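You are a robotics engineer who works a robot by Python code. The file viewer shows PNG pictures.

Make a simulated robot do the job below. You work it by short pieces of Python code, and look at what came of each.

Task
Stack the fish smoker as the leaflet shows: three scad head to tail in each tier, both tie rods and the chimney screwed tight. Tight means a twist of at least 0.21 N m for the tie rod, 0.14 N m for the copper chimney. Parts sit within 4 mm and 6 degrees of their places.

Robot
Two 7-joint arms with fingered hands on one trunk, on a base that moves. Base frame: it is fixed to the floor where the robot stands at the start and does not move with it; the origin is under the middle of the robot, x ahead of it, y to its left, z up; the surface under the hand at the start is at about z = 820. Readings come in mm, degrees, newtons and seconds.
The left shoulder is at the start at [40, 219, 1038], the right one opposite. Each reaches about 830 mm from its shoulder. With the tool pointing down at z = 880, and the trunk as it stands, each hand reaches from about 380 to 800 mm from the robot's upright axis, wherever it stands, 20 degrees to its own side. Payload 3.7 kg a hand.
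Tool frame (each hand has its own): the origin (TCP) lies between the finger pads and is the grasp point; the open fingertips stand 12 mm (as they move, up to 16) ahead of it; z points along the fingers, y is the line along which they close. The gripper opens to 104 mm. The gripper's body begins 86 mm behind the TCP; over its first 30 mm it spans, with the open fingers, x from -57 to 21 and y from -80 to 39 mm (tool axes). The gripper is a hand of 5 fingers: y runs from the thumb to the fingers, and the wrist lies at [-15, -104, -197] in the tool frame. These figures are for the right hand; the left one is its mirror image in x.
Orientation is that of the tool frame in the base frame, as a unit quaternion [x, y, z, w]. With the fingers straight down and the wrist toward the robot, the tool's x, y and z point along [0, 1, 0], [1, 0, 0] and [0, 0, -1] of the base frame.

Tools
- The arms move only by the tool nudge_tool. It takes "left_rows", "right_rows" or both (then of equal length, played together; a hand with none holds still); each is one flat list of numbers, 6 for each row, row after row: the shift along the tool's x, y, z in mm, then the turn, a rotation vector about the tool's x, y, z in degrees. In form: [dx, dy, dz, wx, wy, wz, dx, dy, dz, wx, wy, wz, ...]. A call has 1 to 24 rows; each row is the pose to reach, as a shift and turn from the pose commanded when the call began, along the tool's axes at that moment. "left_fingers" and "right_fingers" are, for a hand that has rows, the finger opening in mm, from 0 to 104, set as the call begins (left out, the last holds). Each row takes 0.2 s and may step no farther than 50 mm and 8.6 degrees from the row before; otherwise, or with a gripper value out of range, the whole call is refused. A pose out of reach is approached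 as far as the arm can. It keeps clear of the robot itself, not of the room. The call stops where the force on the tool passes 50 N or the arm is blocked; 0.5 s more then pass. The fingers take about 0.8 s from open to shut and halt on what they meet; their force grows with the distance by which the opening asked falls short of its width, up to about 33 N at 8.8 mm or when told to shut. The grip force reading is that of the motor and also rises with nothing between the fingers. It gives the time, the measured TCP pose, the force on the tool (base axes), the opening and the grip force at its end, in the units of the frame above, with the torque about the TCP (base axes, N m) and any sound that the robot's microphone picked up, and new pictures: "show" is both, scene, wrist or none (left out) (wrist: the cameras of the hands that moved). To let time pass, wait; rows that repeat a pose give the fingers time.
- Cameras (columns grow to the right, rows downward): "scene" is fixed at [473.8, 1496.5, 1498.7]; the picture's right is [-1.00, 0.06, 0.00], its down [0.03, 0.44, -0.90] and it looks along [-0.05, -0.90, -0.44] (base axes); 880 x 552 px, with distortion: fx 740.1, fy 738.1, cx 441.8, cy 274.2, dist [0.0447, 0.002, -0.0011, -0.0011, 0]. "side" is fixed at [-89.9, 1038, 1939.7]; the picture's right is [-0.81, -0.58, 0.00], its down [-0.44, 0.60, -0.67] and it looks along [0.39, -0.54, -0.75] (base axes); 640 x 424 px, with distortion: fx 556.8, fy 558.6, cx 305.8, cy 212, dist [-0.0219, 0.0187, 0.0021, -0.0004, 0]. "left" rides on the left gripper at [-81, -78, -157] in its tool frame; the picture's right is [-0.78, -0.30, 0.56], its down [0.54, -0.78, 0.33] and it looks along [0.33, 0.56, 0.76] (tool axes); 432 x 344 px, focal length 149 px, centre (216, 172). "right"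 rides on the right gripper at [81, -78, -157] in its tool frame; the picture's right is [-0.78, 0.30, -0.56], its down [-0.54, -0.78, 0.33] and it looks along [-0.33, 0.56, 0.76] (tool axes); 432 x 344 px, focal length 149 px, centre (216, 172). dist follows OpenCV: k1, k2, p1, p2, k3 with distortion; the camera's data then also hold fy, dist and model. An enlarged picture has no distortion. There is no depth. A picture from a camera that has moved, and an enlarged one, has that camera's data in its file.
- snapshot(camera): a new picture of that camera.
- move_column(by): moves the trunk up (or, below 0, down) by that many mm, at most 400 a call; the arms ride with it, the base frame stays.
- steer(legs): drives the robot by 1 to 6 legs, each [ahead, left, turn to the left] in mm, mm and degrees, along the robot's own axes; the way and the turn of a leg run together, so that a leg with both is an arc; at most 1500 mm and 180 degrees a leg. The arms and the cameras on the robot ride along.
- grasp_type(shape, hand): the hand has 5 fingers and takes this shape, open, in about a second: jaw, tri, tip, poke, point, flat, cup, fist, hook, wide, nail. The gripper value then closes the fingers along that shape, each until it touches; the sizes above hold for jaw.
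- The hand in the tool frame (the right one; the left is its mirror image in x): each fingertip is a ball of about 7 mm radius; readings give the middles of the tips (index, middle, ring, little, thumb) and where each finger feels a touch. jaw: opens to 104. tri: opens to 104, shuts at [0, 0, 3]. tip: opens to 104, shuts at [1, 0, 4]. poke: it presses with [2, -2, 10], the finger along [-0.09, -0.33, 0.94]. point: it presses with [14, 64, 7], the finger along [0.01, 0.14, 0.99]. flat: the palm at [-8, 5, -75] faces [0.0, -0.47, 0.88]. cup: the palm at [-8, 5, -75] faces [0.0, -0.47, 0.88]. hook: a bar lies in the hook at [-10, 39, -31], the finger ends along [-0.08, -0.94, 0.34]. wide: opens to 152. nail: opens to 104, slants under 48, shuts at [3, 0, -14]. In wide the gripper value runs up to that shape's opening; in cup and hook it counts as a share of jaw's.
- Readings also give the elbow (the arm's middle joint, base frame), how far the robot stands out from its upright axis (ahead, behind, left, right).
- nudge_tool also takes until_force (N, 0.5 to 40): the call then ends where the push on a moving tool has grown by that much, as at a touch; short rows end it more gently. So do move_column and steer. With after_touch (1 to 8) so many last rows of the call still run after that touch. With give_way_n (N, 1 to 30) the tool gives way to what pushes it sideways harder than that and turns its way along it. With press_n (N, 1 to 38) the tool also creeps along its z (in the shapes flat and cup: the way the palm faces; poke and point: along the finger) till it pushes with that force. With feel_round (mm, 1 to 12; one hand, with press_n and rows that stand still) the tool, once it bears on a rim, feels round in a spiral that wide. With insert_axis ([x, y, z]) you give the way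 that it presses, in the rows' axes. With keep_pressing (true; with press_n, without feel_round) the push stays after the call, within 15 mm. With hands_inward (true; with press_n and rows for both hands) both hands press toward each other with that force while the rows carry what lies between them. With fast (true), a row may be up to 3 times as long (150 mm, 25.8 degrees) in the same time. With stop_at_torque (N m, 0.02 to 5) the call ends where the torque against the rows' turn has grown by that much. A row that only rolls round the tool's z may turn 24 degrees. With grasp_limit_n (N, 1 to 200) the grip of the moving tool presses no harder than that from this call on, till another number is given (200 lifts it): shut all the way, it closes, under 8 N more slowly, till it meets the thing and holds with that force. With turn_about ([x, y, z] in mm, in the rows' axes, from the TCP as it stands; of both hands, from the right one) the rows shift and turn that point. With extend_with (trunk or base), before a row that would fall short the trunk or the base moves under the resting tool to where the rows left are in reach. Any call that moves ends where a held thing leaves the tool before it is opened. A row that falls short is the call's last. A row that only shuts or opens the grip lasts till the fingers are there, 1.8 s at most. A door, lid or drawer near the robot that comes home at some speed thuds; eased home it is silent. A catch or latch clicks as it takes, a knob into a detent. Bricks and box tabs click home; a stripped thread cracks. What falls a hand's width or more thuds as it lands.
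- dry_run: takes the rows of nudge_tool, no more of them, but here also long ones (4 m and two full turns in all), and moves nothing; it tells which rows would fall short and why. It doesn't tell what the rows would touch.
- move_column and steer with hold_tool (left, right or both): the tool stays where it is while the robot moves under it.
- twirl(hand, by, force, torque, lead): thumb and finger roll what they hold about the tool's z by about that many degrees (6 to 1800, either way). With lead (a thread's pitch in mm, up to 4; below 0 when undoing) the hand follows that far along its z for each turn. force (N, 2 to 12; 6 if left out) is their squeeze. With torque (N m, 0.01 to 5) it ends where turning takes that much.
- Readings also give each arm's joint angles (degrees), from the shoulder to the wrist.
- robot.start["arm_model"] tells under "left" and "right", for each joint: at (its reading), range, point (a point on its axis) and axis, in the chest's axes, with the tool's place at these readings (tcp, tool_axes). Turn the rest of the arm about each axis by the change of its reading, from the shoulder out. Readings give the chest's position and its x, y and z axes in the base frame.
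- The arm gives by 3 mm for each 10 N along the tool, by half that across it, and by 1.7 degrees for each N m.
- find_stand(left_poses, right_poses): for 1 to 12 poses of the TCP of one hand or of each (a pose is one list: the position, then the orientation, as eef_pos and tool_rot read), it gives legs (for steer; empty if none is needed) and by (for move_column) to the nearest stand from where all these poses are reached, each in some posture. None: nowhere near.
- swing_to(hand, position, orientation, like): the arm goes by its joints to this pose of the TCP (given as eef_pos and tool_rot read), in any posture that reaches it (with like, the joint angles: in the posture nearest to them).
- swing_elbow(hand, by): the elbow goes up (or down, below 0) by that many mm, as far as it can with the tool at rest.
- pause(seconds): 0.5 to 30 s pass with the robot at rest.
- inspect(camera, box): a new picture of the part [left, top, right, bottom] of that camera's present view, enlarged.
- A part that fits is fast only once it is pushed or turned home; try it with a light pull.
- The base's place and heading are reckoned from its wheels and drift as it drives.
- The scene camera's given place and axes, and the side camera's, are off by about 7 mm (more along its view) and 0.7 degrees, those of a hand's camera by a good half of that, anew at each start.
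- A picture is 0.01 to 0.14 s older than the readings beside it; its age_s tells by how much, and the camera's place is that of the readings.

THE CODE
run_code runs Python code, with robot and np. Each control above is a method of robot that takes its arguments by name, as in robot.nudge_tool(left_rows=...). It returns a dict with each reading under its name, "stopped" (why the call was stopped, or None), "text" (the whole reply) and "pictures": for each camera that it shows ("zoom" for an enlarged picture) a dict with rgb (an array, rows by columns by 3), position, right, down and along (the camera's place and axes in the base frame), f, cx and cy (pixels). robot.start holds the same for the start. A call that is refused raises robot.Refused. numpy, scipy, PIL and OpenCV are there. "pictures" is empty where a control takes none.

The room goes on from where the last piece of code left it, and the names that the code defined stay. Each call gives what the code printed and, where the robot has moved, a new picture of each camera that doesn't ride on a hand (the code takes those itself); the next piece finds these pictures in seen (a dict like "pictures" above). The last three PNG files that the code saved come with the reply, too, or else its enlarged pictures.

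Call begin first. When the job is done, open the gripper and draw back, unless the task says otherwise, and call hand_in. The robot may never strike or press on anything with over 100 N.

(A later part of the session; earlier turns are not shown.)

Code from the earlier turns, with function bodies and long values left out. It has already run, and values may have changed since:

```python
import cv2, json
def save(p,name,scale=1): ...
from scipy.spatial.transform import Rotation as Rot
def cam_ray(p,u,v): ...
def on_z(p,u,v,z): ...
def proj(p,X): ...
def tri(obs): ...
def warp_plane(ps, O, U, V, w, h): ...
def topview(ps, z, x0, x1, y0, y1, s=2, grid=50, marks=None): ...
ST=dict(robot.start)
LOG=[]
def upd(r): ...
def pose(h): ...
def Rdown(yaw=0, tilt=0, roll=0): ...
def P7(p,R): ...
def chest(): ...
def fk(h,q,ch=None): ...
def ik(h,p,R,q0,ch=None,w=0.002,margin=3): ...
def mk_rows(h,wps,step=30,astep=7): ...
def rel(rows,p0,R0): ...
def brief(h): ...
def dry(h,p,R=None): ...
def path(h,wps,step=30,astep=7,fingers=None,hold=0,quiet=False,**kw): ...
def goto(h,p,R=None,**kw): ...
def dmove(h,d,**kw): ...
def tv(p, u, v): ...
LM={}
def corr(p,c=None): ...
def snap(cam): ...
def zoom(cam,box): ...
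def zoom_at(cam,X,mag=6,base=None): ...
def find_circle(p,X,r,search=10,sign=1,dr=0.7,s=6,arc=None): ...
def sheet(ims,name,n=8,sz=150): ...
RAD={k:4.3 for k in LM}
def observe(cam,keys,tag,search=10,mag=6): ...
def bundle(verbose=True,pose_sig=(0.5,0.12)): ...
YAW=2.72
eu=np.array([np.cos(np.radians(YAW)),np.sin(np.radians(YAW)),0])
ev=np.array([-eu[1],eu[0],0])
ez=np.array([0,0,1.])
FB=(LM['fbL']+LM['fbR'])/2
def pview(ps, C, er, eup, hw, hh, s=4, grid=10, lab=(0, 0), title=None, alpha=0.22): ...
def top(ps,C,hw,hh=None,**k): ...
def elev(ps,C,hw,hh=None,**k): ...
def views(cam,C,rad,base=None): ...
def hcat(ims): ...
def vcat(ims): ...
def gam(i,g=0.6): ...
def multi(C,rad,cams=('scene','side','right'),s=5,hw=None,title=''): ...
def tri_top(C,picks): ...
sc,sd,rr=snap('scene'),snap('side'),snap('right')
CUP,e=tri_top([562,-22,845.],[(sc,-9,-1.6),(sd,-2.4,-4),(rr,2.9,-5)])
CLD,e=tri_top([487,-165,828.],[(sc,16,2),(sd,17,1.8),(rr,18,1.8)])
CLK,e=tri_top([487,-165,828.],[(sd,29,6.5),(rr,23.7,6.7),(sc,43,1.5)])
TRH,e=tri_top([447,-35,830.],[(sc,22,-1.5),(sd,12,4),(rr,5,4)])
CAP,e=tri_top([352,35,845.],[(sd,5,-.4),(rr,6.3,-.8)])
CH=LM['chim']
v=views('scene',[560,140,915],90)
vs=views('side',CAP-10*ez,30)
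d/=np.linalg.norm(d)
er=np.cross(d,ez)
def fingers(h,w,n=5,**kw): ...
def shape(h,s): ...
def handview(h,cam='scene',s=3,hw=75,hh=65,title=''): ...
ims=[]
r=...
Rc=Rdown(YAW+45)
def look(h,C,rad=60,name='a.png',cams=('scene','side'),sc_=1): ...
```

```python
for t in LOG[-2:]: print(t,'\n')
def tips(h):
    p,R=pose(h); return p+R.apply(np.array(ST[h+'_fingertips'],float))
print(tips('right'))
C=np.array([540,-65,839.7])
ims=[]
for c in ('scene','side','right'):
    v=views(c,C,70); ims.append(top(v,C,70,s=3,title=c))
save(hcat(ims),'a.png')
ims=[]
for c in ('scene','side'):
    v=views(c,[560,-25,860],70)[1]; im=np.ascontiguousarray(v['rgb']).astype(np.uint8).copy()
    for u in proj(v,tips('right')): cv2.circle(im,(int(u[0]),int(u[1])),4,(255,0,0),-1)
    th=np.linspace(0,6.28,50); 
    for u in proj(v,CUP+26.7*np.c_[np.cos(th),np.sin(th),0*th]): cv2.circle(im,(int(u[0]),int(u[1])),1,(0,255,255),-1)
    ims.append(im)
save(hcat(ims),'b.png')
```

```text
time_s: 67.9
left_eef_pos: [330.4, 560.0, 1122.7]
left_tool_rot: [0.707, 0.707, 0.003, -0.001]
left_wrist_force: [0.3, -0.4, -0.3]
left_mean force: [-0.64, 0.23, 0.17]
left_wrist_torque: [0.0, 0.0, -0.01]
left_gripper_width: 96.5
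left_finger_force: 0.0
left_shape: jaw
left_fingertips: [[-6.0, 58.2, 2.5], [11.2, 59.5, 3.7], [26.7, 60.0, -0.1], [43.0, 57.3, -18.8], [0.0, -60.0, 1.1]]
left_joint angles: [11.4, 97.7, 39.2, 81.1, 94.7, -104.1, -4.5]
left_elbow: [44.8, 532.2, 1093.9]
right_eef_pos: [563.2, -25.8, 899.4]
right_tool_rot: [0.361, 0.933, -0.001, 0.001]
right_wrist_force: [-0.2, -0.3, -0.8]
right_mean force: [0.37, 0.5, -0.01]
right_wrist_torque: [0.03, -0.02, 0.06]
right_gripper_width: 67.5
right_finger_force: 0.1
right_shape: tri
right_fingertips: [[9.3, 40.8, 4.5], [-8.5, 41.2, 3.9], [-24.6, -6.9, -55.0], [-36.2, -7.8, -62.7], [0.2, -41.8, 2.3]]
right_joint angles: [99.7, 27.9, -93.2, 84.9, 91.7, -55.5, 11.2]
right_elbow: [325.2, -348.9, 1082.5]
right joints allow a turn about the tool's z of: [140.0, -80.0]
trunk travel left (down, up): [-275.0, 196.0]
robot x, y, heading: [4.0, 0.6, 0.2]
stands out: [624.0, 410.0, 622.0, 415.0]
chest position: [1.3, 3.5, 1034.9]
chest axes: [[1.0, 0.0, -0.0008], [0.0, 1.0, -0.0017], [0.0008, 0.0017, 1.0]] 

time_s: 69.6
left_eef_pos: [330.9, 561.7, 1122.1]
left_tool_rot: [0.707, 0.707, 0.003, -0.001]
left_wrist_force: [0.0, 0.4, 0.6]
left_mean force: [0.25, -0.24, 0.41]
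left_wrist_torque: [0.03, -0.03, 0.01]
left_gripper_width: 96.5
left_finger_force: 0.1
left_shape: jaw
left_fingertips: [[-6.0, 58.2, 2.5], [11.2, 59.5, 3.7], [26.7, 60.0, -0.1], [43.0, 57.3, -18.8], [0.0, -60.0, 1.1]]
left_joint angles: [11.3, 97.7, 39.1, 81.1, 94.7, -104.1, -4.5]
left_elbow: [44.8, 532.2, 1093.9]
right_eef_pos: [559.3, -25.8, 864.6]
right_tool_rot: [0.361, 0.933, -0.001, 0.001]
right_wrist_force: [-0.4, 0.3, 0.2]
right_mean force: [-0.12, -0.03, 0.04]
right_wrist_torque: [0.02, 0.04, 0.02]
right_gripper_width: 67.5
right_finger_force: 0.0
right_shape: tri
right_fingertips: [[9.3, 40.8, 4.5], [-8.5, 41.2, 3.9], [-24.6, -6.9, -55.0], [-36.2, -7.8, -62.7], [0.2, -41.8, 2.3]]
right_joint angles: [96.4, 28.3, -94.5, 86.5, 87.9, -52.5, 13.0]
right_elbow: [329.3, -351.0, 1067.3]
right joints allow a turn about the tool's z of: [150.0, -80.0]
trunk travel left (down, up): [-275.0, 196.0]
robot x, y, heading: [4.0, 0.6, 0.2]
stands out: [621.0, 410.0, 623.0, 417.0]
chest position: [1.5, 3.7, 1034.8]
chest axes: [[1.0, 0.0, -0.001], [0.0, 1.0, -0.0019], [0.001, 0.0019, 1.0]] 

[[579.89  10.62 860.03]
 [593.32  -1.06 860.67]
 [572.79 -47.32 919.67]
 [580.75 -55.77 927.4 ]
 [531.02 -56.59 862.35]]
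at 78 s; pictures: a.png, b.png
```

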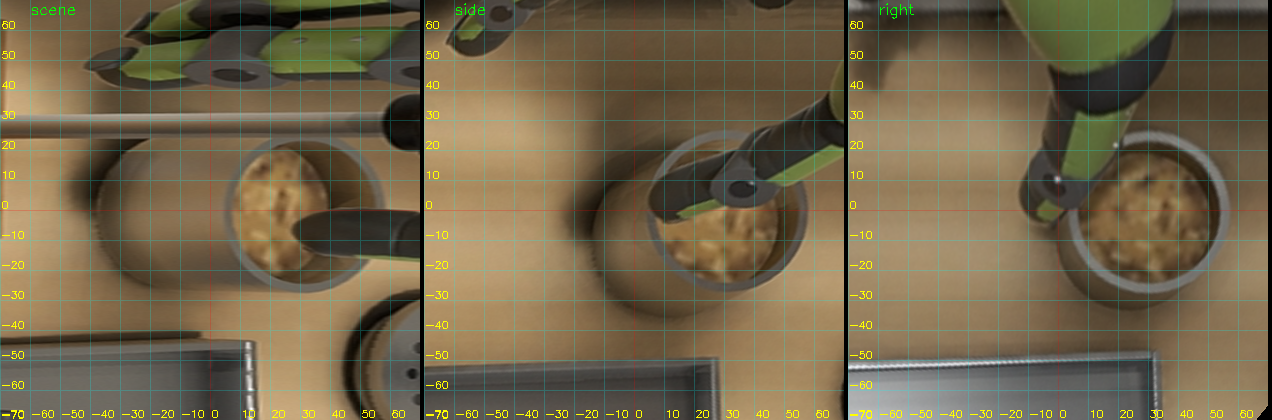

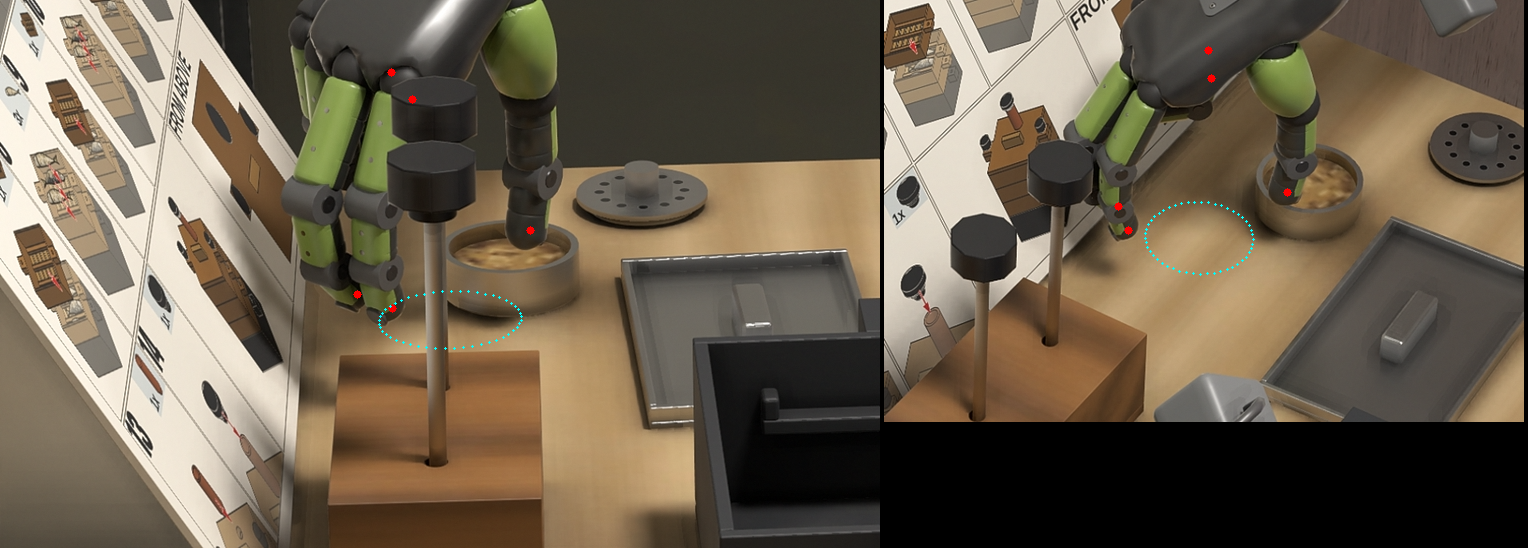

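```python
def fit_circle(cams,X,r,sign=-1,search=6,dr=0.8,rad=None,arcs=None,show=None):
    obs=[];ims=[]
    for c in cams:
        z=views(c,X,rad or (r+search+4))[1] if isinstance(c,str) else c
        Y,rr_,s_,vis=find_circle(z,np.array(X,float),r,search,sign,dr,s=4 if r>15 else 6)
        uv=proj(z,Y); ims.append((vis,f'{z["cam"]} {s_:.2f} r{rr_:.1f}'))
        obs.append((z,uv[0],uv[1],s_,Y))
    if show is not None: show+=ims
    return obs
dmove('right',[-10,-30,60],hold=2)
ims=[]
o=fit_circle(['scene','side','right'],[540.5,-96,839.7],23.7,sign=0,show=ims)
for a in o: print(a[3],a[4])
print(tri([a[:3] for a in o]))
o=fit_circle(['scene','side','right'],CLD,27,sign=0,show=ims)
for a in o: print(a[3],a[4])
for k in LM:
    if k=='cup': continue
    o=fit_circle(['scene'],LM[k],RAD[k],sign=1,show=ims); print(k,round(o[0][3],2),o[0][4]-LM[k])
sheet(ims,'a.png',n=6,sz=200)
```

```text
right p=[550.  -54.3 925.8] yaw=47.7 z=[0.002, -0.001, -1.0] F=[0.4, -0.7, -0.4] T=[0.02, -0.02, -0.04] w=67.5 gf=0.1 q=[101, 33, -91, 89, 93, -58, 10]
0.6146534754614326 [540.88 -96.25 839.7 ]
0.6685650556794239 [541.15 -95.71 839.7 ]
0.7227696764975621 [539.91 -95.71 839.7 ]
(array([540.64, -95.68, 839.75]), [0.3, 0.5, 0.7])
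0.3408982309900851 [ 489.56 -177.61  827.11]
0.5380916205512766 [ 489.47 -181.01  827.11]
0.3832348772591672 [ 488.96 -182.12  827.11]
fbL 0.92 [0.05 0.09 0.  ]
fbR 0.88 [-0.03 -0.09  0.  ]
aL 0.93 [0.02 0.19 0.  ]
aR 0.91 [-0.02  0.03  0.  ]
bL 0.96 [0.   0.02 0.  ]
bR 0.94 [-0.03  0.04  0.  ]
cL 0.95 [-0.02  0.05  0.  ]
cR 0.94 [-0.02  0.02  0.  ]
lL 0.94 [0.   0.14 0.  ]
lR 0.91 [-0.06 -0.1   0.  ]
lC 0.87 [-0.09  0.12  0.  ]
chim 0.72 [ 0.09 -0.31  0.  ]
at 96 s; pictures: scene, side, a.png
```

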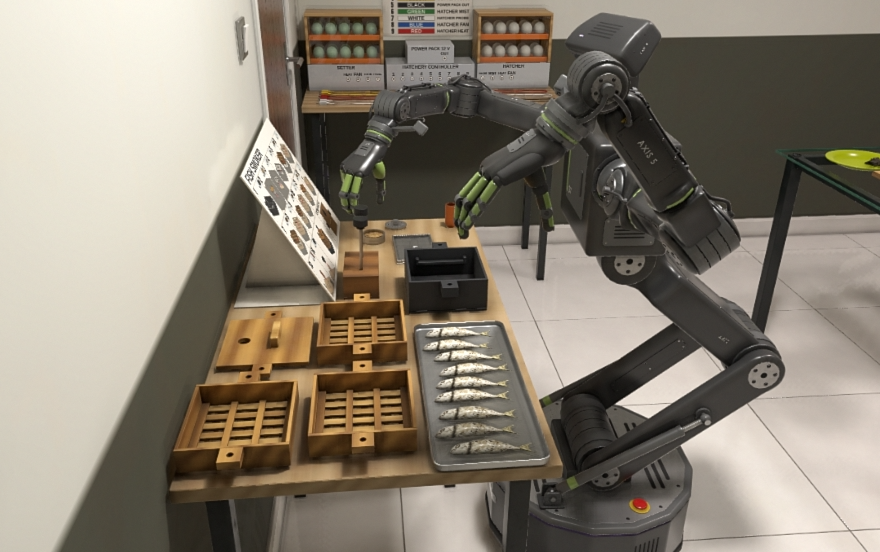

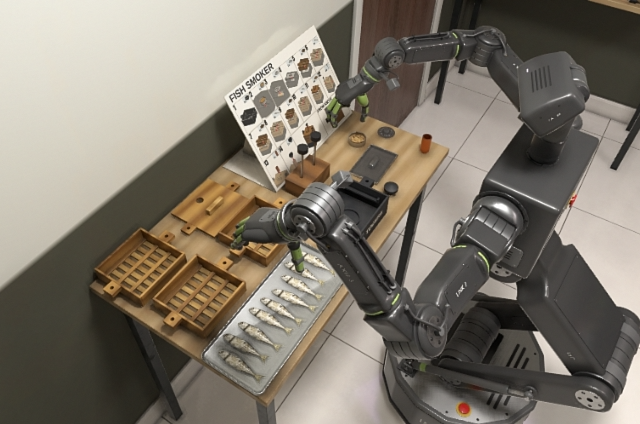

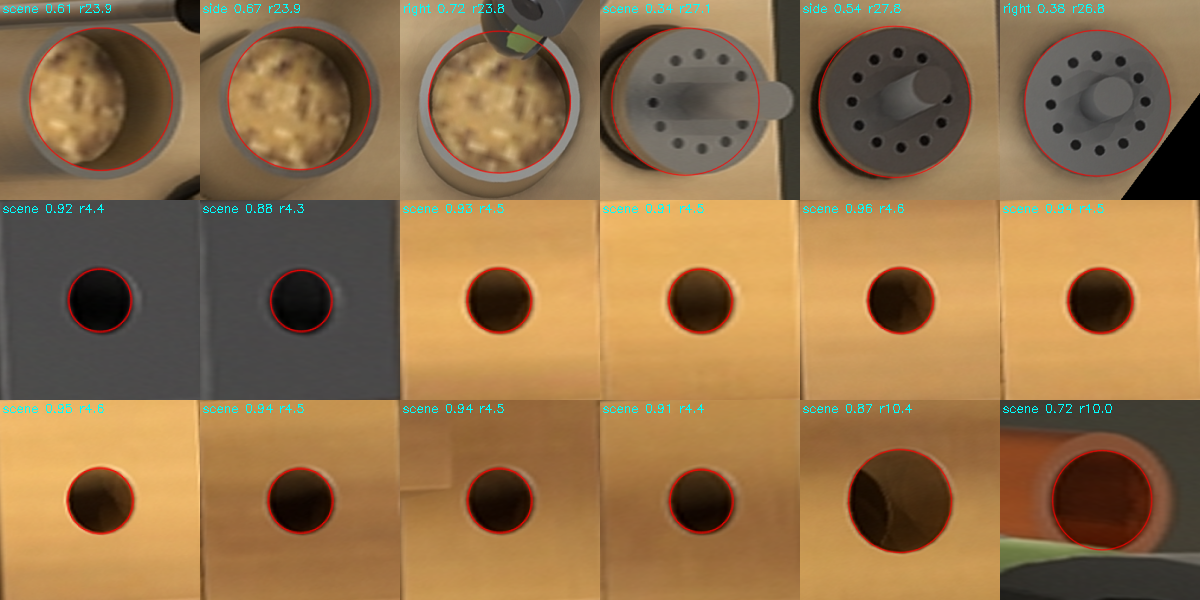

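```python
def settle(h,p,R=None,tol=0.7,n=3,**kw):
    for i in range(n):
        pp,RR=pose(h); R_=RR if R is None else R
        if np.linalg.norm(pp-np.array(p))<tol and np.degrees((RR.inv()*R_).magnitude())<0.4: break
        r=goto(h,p,R_,hold=1,quiet=True,**kw)
        if r['stopped']: break
    print(brief(h))
CUP=np.array([540.8,-95.8,839.7])
goto('right',[CUP[0],CUP[1],862],Rc,step=15,hold=2); settle('right',[CUP[0],CUP[1],862],Rc)
ims=[]
o=fit_circle(['scene','side','right'],CUP,23.8,sign=0,show=ims,search=4)
for a in o: print(a[3],a[4])
if max(np.linalg.norm(a[4]-CUP) for a in o if a[3]>0.5)<2:
    goto('right',[CUP[0],CUP[1],838],Rc,step=6,until_force=3,hold=1); settle('right',[CUP[0],CUP[1],838],Rc,until_force=3)
look('right',CUP,50)
```

```text
right p=[540.7 -96.4 861.2] yaw=47.7 z=[0.001, -0.003, -1.0] F=[-0.2, 0.0, 0.1] T=[0.02, -0.04, -0.05] w=67.5 gf=0.0 q=[96, 41, -94, 95, 89, -52, 8]
right p=[540.7 -95.6 862. ] yaw=47.7 z=[-0.004, 0.001, -1.0] F=[-0.1, 0.9, -0.8] T=[-0.01, -0.01, 0.01] w=67.5 gf=0.1 q=[96, 41, -94, 95, 90, -53, 8]
0.4612512825602665 [541.06 -96.29 839.7 ]
0.6055912957398653 [541.12 -95.7  839.7 ]
0.6569894003459619 [541.65 -95.54 839.7 ]
right p=[540.  -94.7 837.3] yaw=47.7 z=[-0.004, 0.001, -1.0] F=[-0.7, -0.2, 0.6] T=[0.02, 0.02, 0.02] w=67.5 gf=0.1 q=[93, 40, -95, 95, 87, -50, 8]
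right p=[542.1 -95.2 837. ] yaw=47.7 z=[0.003, 0.001, -1.0] F=[-0.2, 0.1, -0.2] T=[0.01, 0.01, -0.01] w=67.5 gf=0.2 q=[93, 41, -95, 95, 87, -50, 8]
at 109 s; pictures: scene, side, a.png
```

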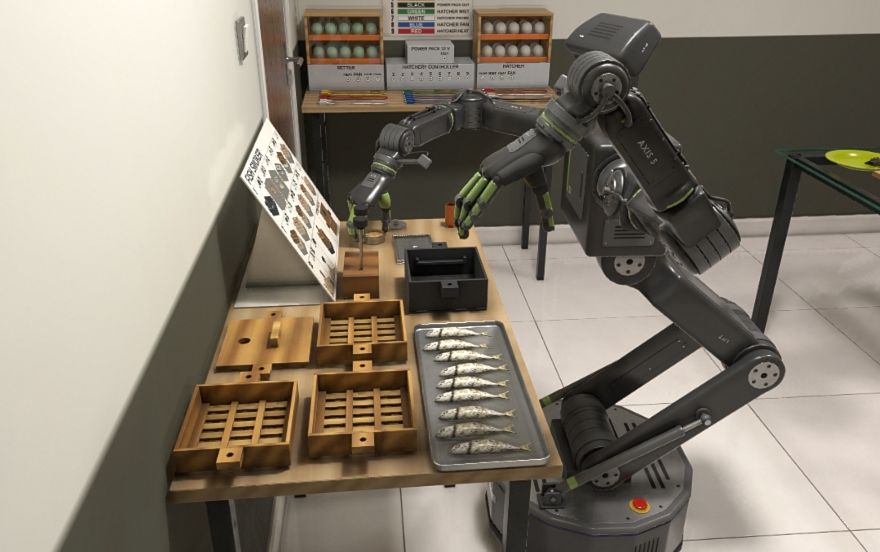

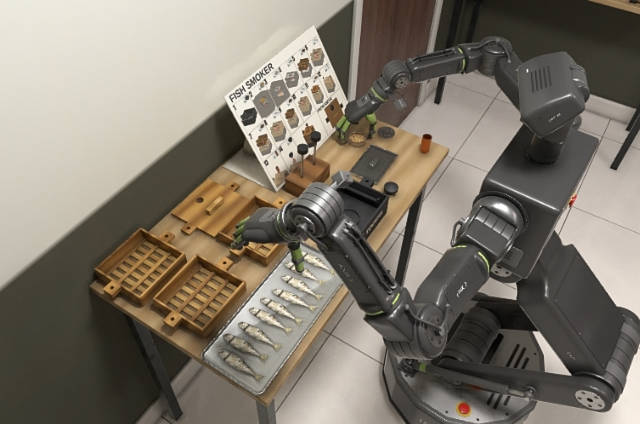

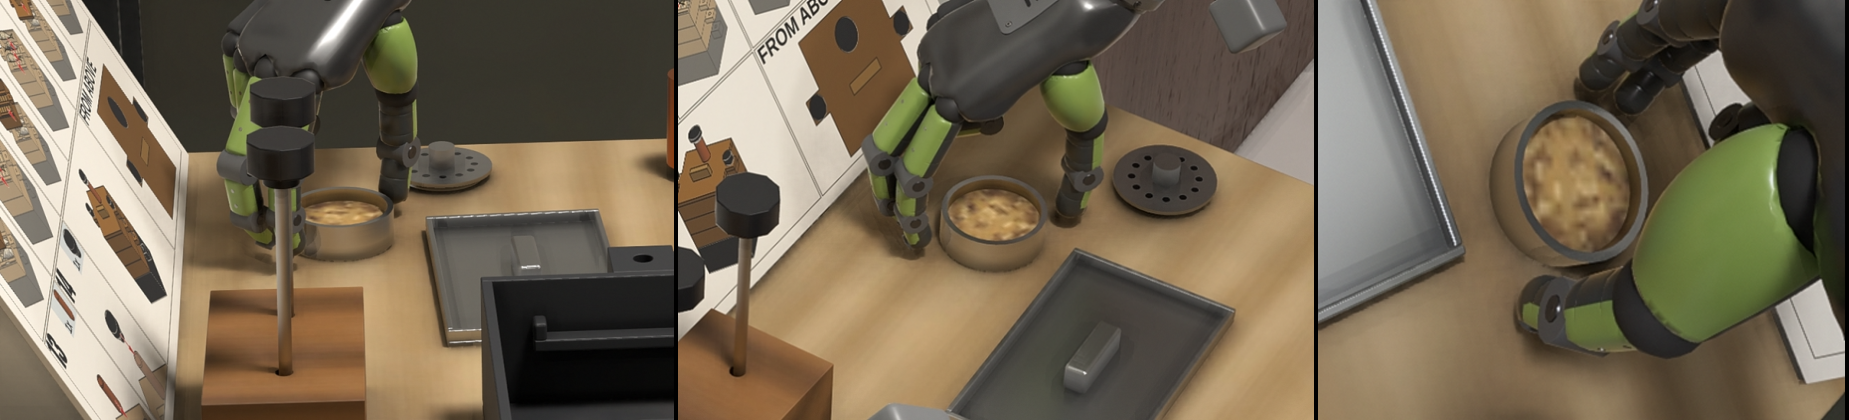

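```python
CMD={}
def cpose(h): return CMD.get(h) or pose(h)
def blend(h,p,R,a=0.3):
    pm,Rm=pose(h)
    if np.linalg.norm(pm-p)>4 or np.degrees((R.inv()*Rm).magnitude())>2: CMD[h]=(pm,Rm); return
    CMD[h]=(p+a*(pm-p), R*Rot.from_rotvec(a*(R.inv()*Rm).as_rotvec()))
def mk_rows(h,wps,step=30,astep=7):
    p0,R0=cpose(h); rows=[]; pp,RR=p0,R0
    for p,R in wps:
        p=np.array(p,float); R=RR if R is None else R
        dv=(RR.inv()*R).as_rotvec()
        n=max(1,int(np.ceil(max(np.linalg.norm(p-pp)/step,np.degrees(np.linalg.norm(dv))/astep))))
        for i in range(1,n+1):
            rows.append((pp+(p-pp)*i/n, RR*Rot.from_rotvec(dv*i/n)))
        pp,RR=p,R
    return rows
KNOWN=('time_s','left_','right_','trunk travel','robot x','stands out','chest ','left joints allow','right joints allow')
def extra(r):
    for l in r['text'].split('\n'):
        if l.strip() and (not l.startswith(KNOWN)): print('  >',l)
def path(h,wps,step=30,astep=7,fingers=None,hold=0,quiet=False,**kw):
    rows=mk_rows(h,wps,step,astep); rows+= [rows[-1]]*hold
    p0,R0=cpose(h); r=None
    while rows:
        ch,rows=rows[:24],rows[24:]
        a={h+'_rows':rel(ch,p0,R0)}
        if fingers is not None: a[h+'_fingers']=float(fingers)
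        r=upd(robot.nudge_tool(**a,**kw)); LOG.append(r['text']); extra(r)
        if r['stopped'] or 'short' in r['text'] or any(k in kw for k in('press_n','give_way_n')):
            if r['stopped']: print('STOPPED:',r['stopped'])
            CMD.pop(h,None)
            if r['stopped'] or 'short' in r['text']: break
            p0,R0=ch[-1]; continue
        p0,R0=ch[-1]
        if not rows: blend(h,p0,R0,0.3 if np.linalg.norm(ST[h+'_wrist_force'])<4 else 0)
    if not quiet: print(brief(h))
    return r
def dmove(h,d,**kw): return goto(h,cpose(h)[0]+np.array(d,float),None,**kw)
def fingers(h,w,n=5,**kw):
    r=upd(robot.nudge_tool(**{h+'_rows':[0.]*6*n,h+'_fingers':float(w)},**kw)); LOG.append(r['text']); extra(r)
    if r['stopped']: print('STOPPED',r['stopped']); CMD.pop(h,None)
    return r
r=fingers('right',0,n=8,grasp_limit_n=10); print(brief('right')); print([l for l in r['text'].split('\n') if l.startswith('right')])
dmove('right',[0,0,40],step=8,hold=2)
look('right',CUP+40*ez,50)
```

```text
right p=[542.2 -95.1 837.3] yaw=47.7 z=[0.005, 0.002, -1.0] F=[0.4, 0.5, 0.2] T=[0.01, -0.02, -0.01] w=44.3 gf=10.0 q=[93, 41, -95, 95, 87, -50, 8]
['right_eef_pos: [542.2, -95.1, 837.3]', 'right_tool_rot: [0.361, 0.933, 0.002, 0.002]', 'right_wrist_force: [0.4, 0.5, 0.2]', 'right_mean force: [0.06, -0.07, 0.28]', 'right_wrist_torque: [0.01, -0.02, -0.01]', 'right_gripper_width: 44.3', 'right_finger_force: 10.0', 'right_shape: tri', 'right_fingertips: [[7.7, 28.4, 3.8], [-9.5, 27.2, 3.4], [-24.9, -5.3, -64.5], [-35.9, -5.9, -69.9], [0.3, -33.8, 3.3]]', 'right_touch: [[8.6, 24.4, 5.3], [-7.3, 22.7, 5.3], -, -, [1.3, -27.8, 3.5]]', 'right_joint angles: [92.9, 40.6, -94.6, 94.9, 86.8, -50.1, 8.5]', 'right_elbow: [295.2, -411.4, 1049.9]', "right joints allow a turn about the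 tool's z of: [180.0, -100.0]"]
right p=[540.4 -94.7 876.9] yaw=47.7 z=[-0.006, 0.002, -1.0] F=[-0.4, -0.5, -0.7] T=[0.03, 0.02, 0.0] w=44.3 gf=9.8 q=[98, 40, -94, 94, 92, -54, 7]
at 118 s; pictures: scene, side, a.png
```

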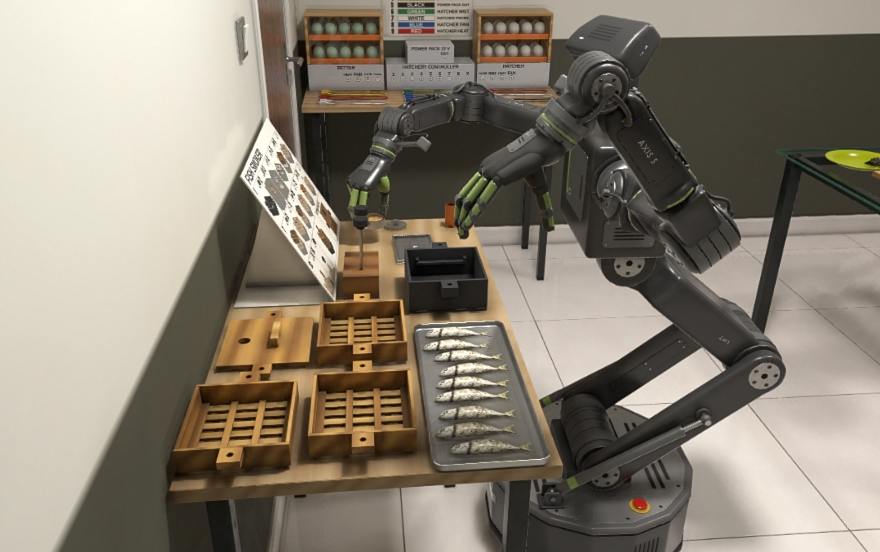

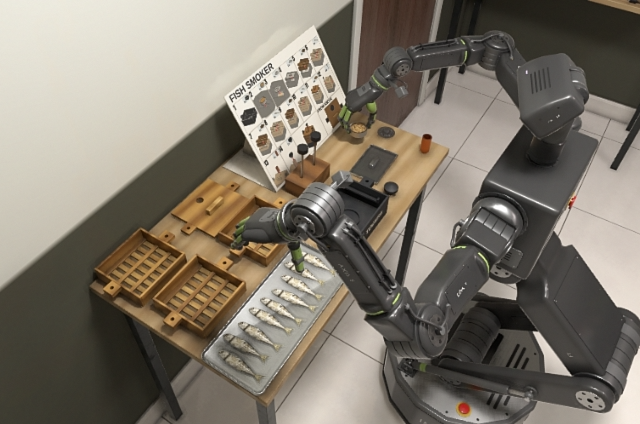

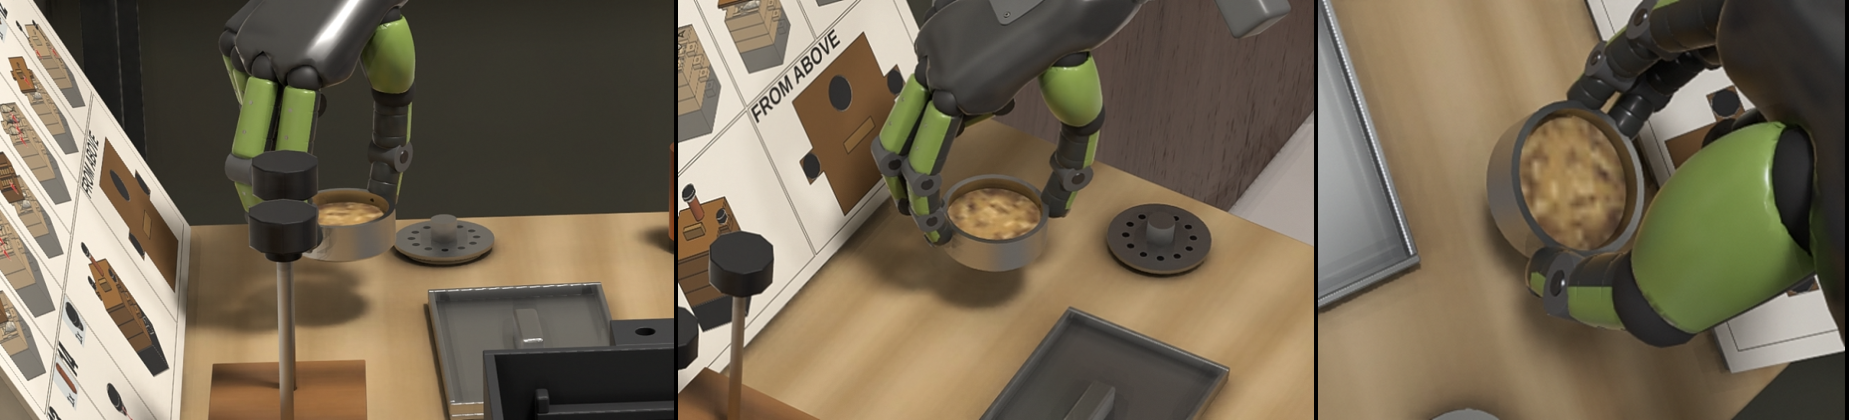

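```python
path('right',[([450,-70,945],Rc),([410,60,945],Rc),([FB[0],FB[1],935],Rc)],step=20,hold=2)
p,R=pose('right'); ims=[]
o=fit_circle(['scene','side','right'],p+2.4*ez,23.8,sign=0,show=ims,search=5)
for a in o: print(a[3],a[4])
print(tri([a[:3] for a in o]))
sheet(ims,'b.png',n=3,sz=300)
look('right',FB,100)
```

```text
right p=[392.  182.5 936.2] yaw=47.7 z=[-0.006, 0.002, -1.0] F=[0.8, 0.3, -0.5] T=[0.01, 0.0, -0.02] w=44.2 gf=9.7 q=[110, 0, -92, 96, 80, -63, 55]
0.23612011913801886 [390.95 186.23 938.6 ]
0.4619692491812898 [389.59 184.34 938.6 ]
0.48459313205419163 [389.14 184.1  938.6 ]
(array([390.32, 183.78, 937.48]), [0.5, 0.4, 0.4])
at 130 s; pictures: scene, side, b.png, a.png
```

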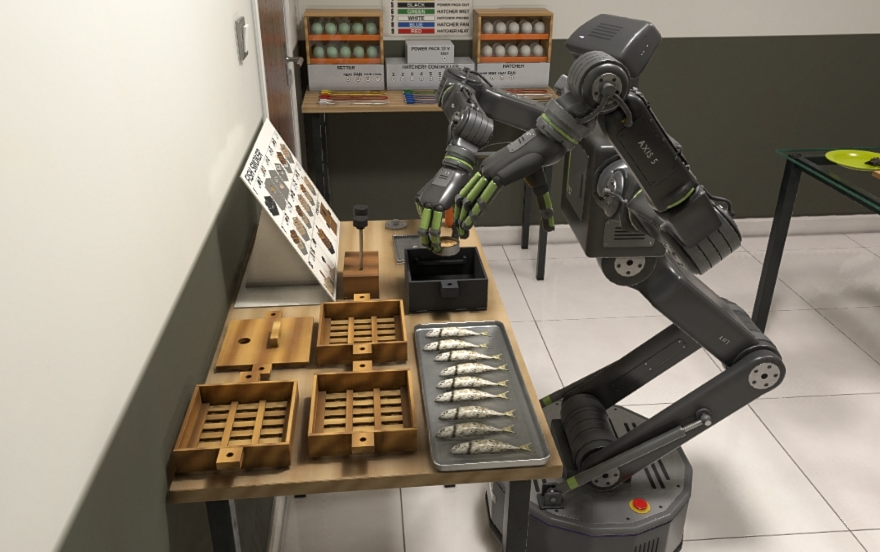

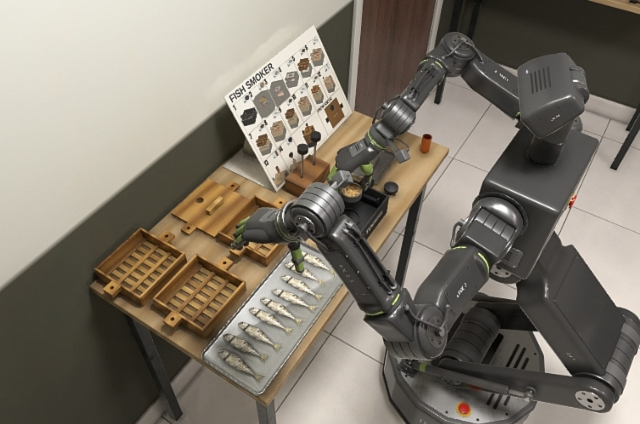

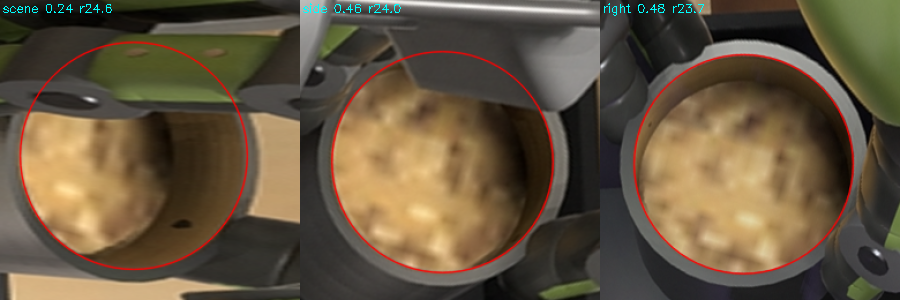

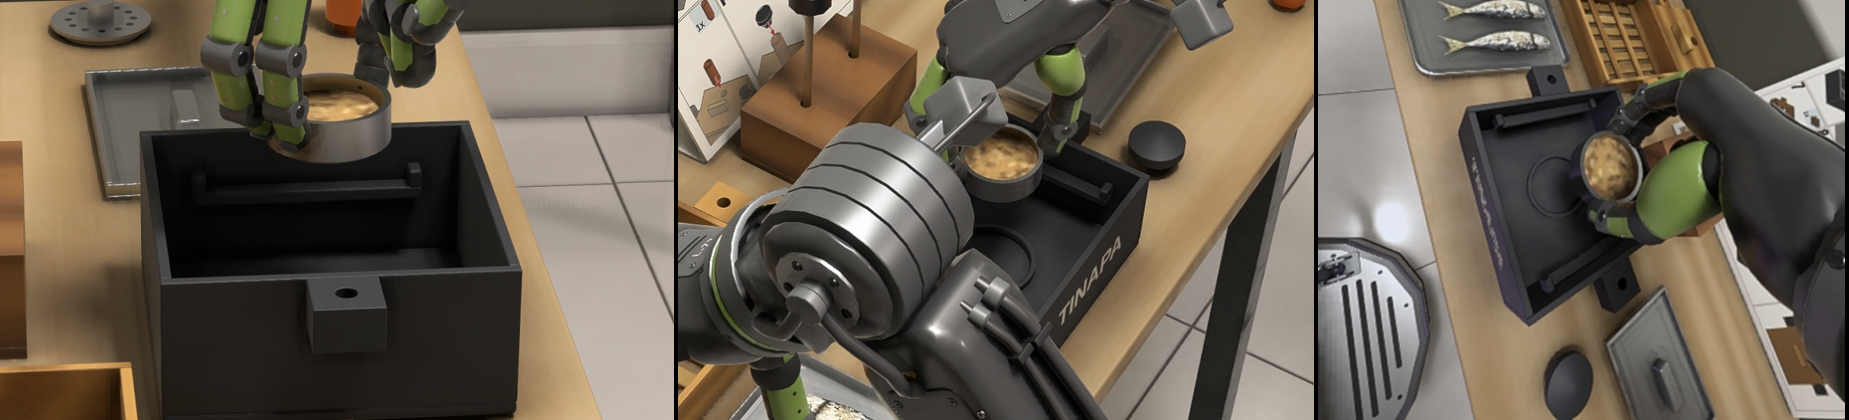

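```python
C=np.array([FB[0],FB[1],834.])
save(hcat([gam(top(views(c,C,45),C,45,s=5)) for c in('side','right')]),'b.png')
p0=cpose('right')[0]
goto('right',[p0[0]+1.7,p0[1]-0.1,858],Rc,step=8,until_force=3,hold=2)
p,R=pose('right'); ims=[]
o=fit_circle(['right'],p+1.8*ez,23.8,sign=0,show=ims,search=5)
for a in o: print(a[3],a[4])
look('right',C,70)
```

```text
right p=[392.9 181.8 857.8] yaw=47.7 z=[-0.005, 0.004, -1.0] F=[-0.2, -0.4, 0.4] T=[0.02, -0.04, 0.01] w=44.2 gf=10.5 q=[103, 0, -99, 99, 70, -58, 62]
0.4788722311579145 [391.57 183.47 859.6 ]
at 140 s; pictures: scene, side, b.png, a.png
```

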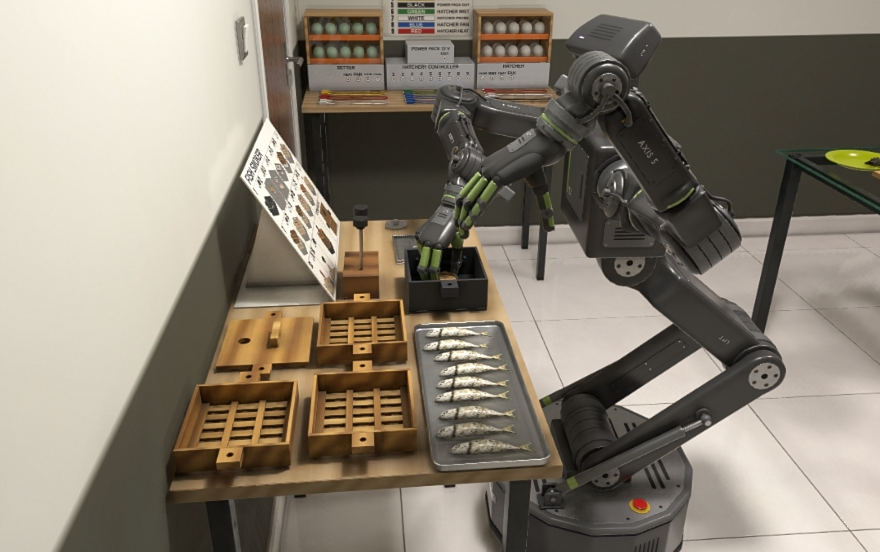

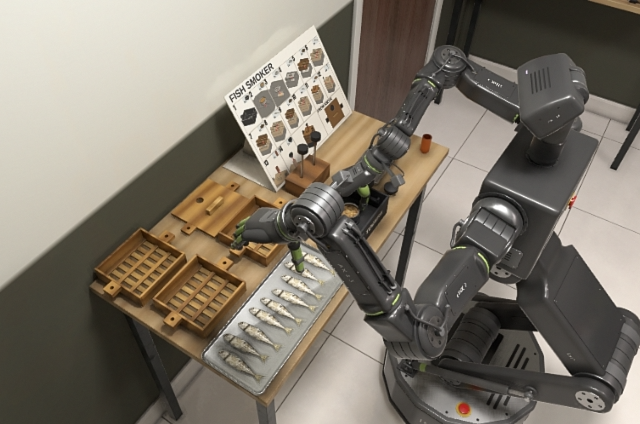

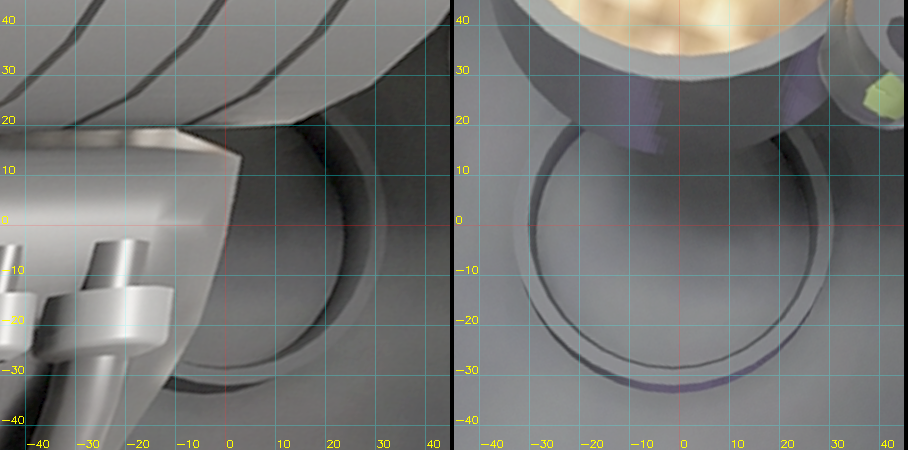

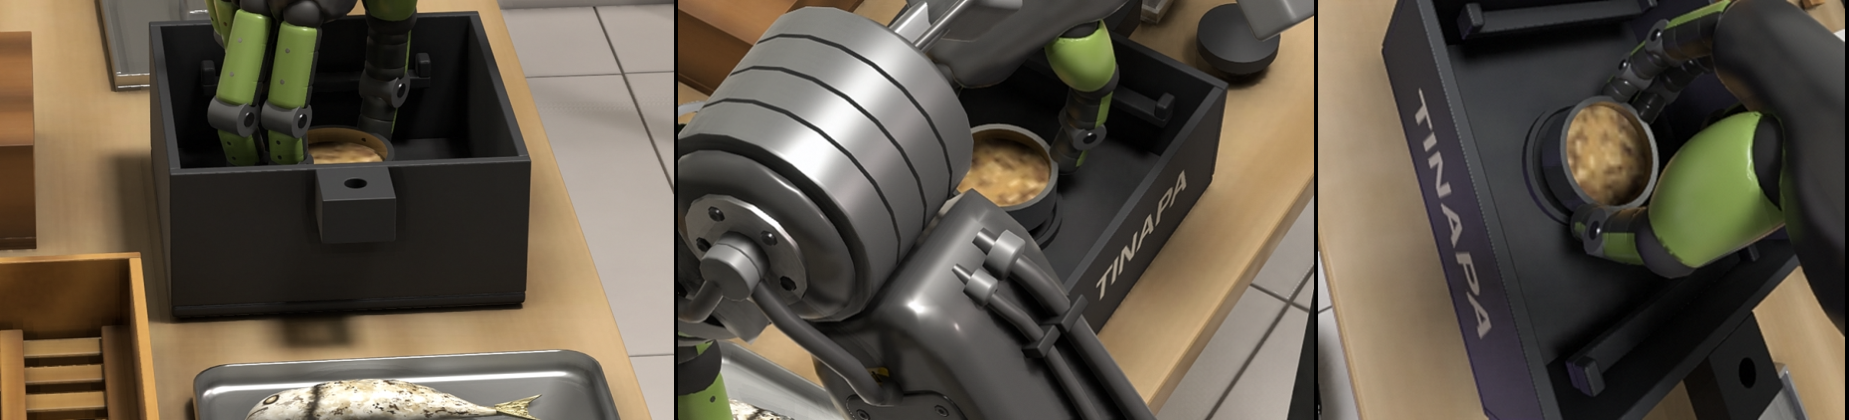

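```python
p0=cpose('right')[0]
r=goto('right',[p0[0]+0.4,p0[1]+0.1,841],Rc,step=1.5,until_force=2.5)
print([l for l in r['text'].split('\n') if 'touch' in l])
look('right',C,50)
```

```text
> stopped in row 11 (right hand): the force on the tool changed by as much as was asked; the commanded pose now lies on the row's line, as far along as the tool got
STOPPED: stopped in row 11 (right hand): the force on the tool changed by as much as was asked; the commanded pose now lies on the row's line, as far along as the tool got
right p=[392.8 183.3 847.2] yaw=47.7 z=[-0.005, 0.004, -1.0] F=[-0.2, -0.6, 0.5] T=[0.0, 0.0, -0.01] w=44.2 gf=9.8 q=[103, -1, -101, 99, 68, -56, 63]
['right_touch: [[8.6, 24.6, 4.8], [-7.1, 22.6, 4.2], -, -, [0.8, -28.3, 4.6]]']
at 147 s; pictures: scene, side, a.png
```

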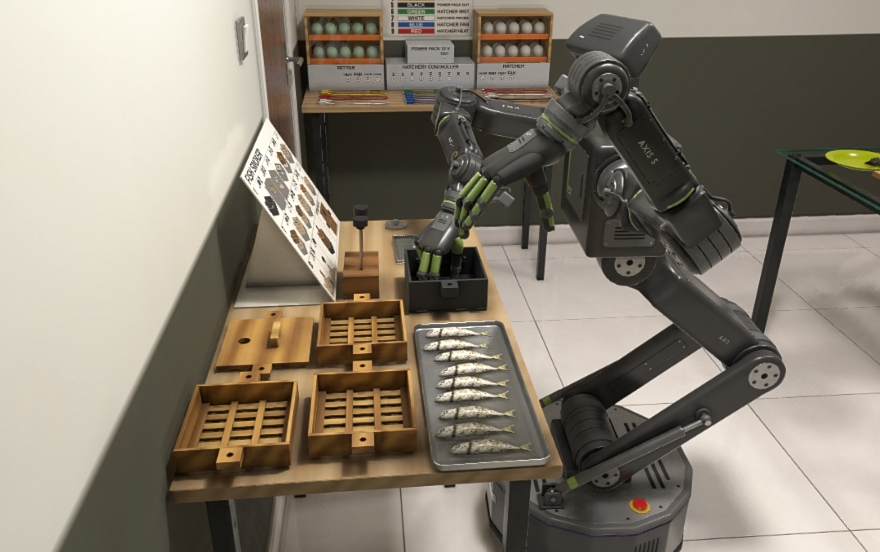

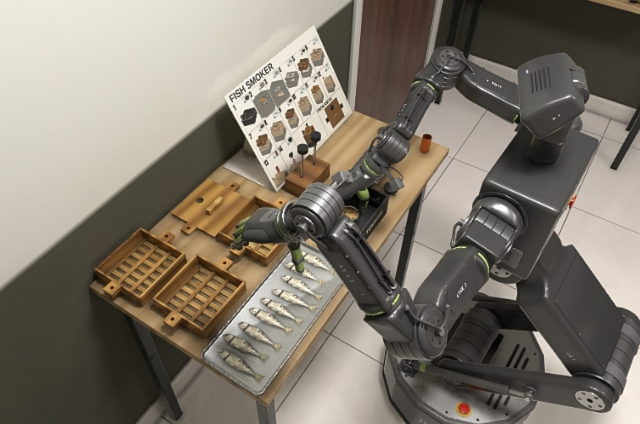

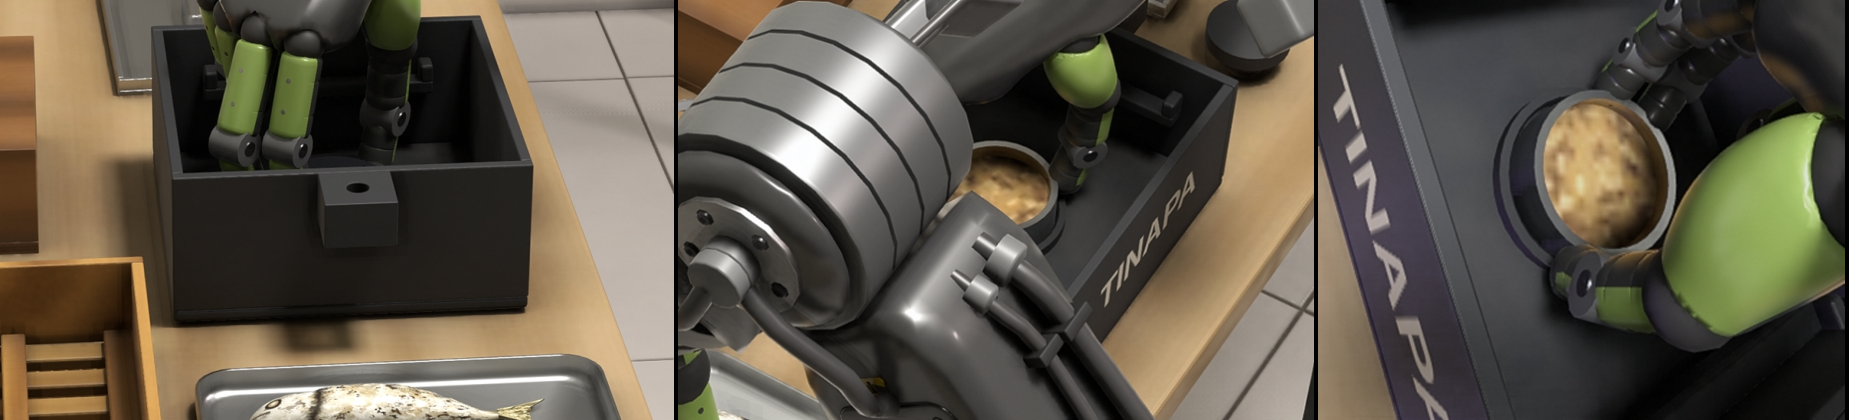

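```python
fingers('right',60); print(brief('right'))
dmove('right',[0,0,85],step=12)
path('right',[([420,60,960],Rc)],hold=2)
goto('left',[300,600,1120],Rdown(0),hold=2)
ims=[]
o=fit_circle(['side','right'],[FB[0],FB[1],848.5],23.8,sign=0,show=ims,search=5)
for a in o: print(a[3],a[4])
CUP2,e=tri([a[:3] for a in o]);print(CUP2,e)
C=np.array([FB[0],FB[1],834.])
save(hcat([gam(top(views(c,C,45),C,45,s=5)) for c in('side','right')]+[i for i,t in ims]),'b.png')
```

```text
right p=[392.9 183.4 847. ] yaw=47.7 z=[-0.005, 0.004, -1.0] F=[0.8, 0.3, 0.3] T=[-0.05, 0.01, 0.0] w=60.8 gf=0.0 q=[103, -1, -101, 98, 68, -56, 63]
right p=[391.4 184.6 932.5] yaw=47.8 z=[0.002, -0.007, -1.0] F=[0.6, -0.2, -0.3] T=[0.02, 0.01, 0.0] w=60.8 gf=0.0 q=[110, 0, -92, 96, 80, -62, 56]
right p=[420.6  58.3 960.4] yaw=47.8 z=[0.002, -0.007, -1.0] F=[0.8, -0.4, -1.7] T=[0.02, 0.03, 0.02] w=60.8 gf=0.2 q=[111, 22, -91, 108, 86, -63, 44]
left p=[ 300.3  600.4 1119.5] yaw=-0.2 z=[-0.003, 0.0, -1.0] F=[-0.7, -0.1, 0.7] T=[0.0, 0.01, -0.02] w=96.5 gf=0.1 q=[16, 95, 40, 75, 90, -110, -12]
0.4117726788731685 [392.5  186.32 848.5 ]
0.5908823690533834 [391.2  182.83 848.5 ]
[392.9  184.3  845.73] [0.8, 0.8]
at 160 s; pictures: scene, side, b.png
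```

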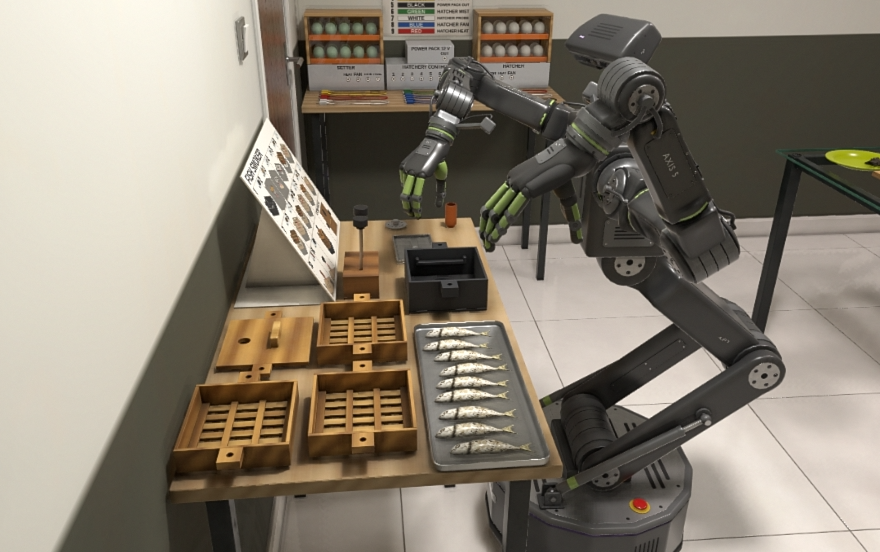

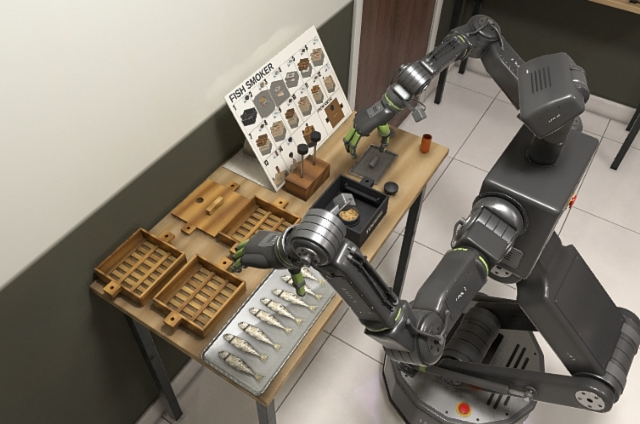

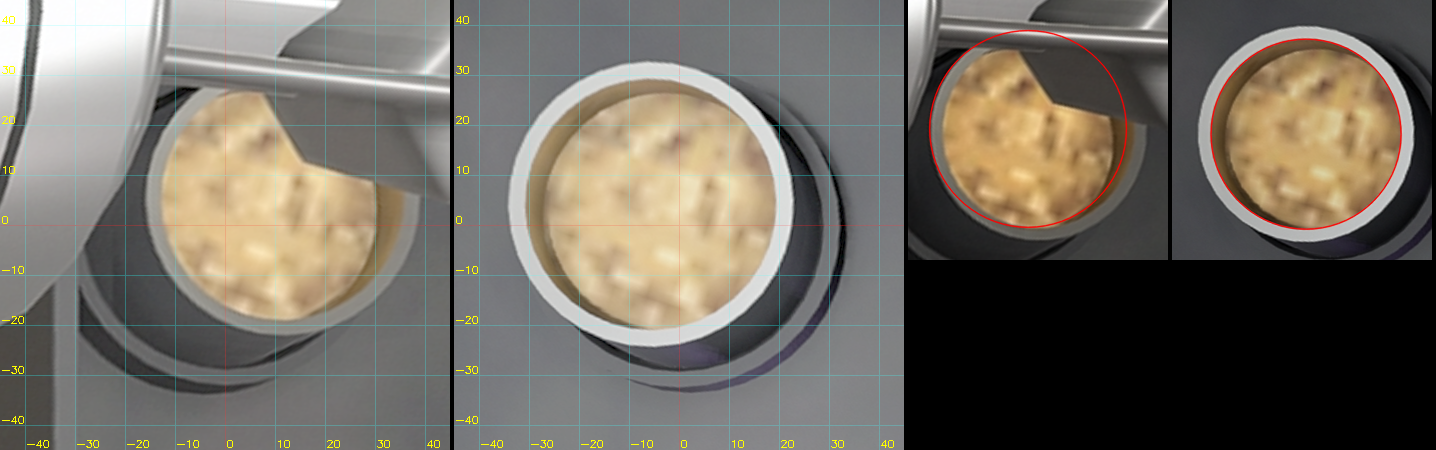

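```python
CUP2,e=tri_top([FB[0],FB[1],834.],[(snap('side'),11.3,5.2),(snap('right'),-5.6,4.2)]);print(CUP2,e)
print(dry('right',[CLK[0],CLK[1],840],Rc))
path('right',[([470,-120,940],Rc),([CLK[0],CLK[1],870],Rc)],fingers=30,hold=2)
save(multi(CLK,40),'b.png')
look('right',CLK,50)
```

```text
[391.67 183.21 847.51] [0.1, 0.1]
every row is in reach
right fingertips at the last pose, as now bent (base frame): [[509.0, -149.0, 835.0], [522.0, -161.0, 835.0], [504.0, -204.0, 894.0], [512.0, -212.0, 901.0], [465.0, -210.0, 836.0]]
right p=[ 490.2 -184.4  871.2] yaw=47.7 z=[0.001, -0.003, -1.0] F=[0.4, -0.4, 0.0] T=[-0.03, -0.01, -0.02] w=28.4 gf=0.1 q=[98, 58, -94, 107, 94, -54, 1]
at 172 s; pictures: scene, side, b.png, a.png
```

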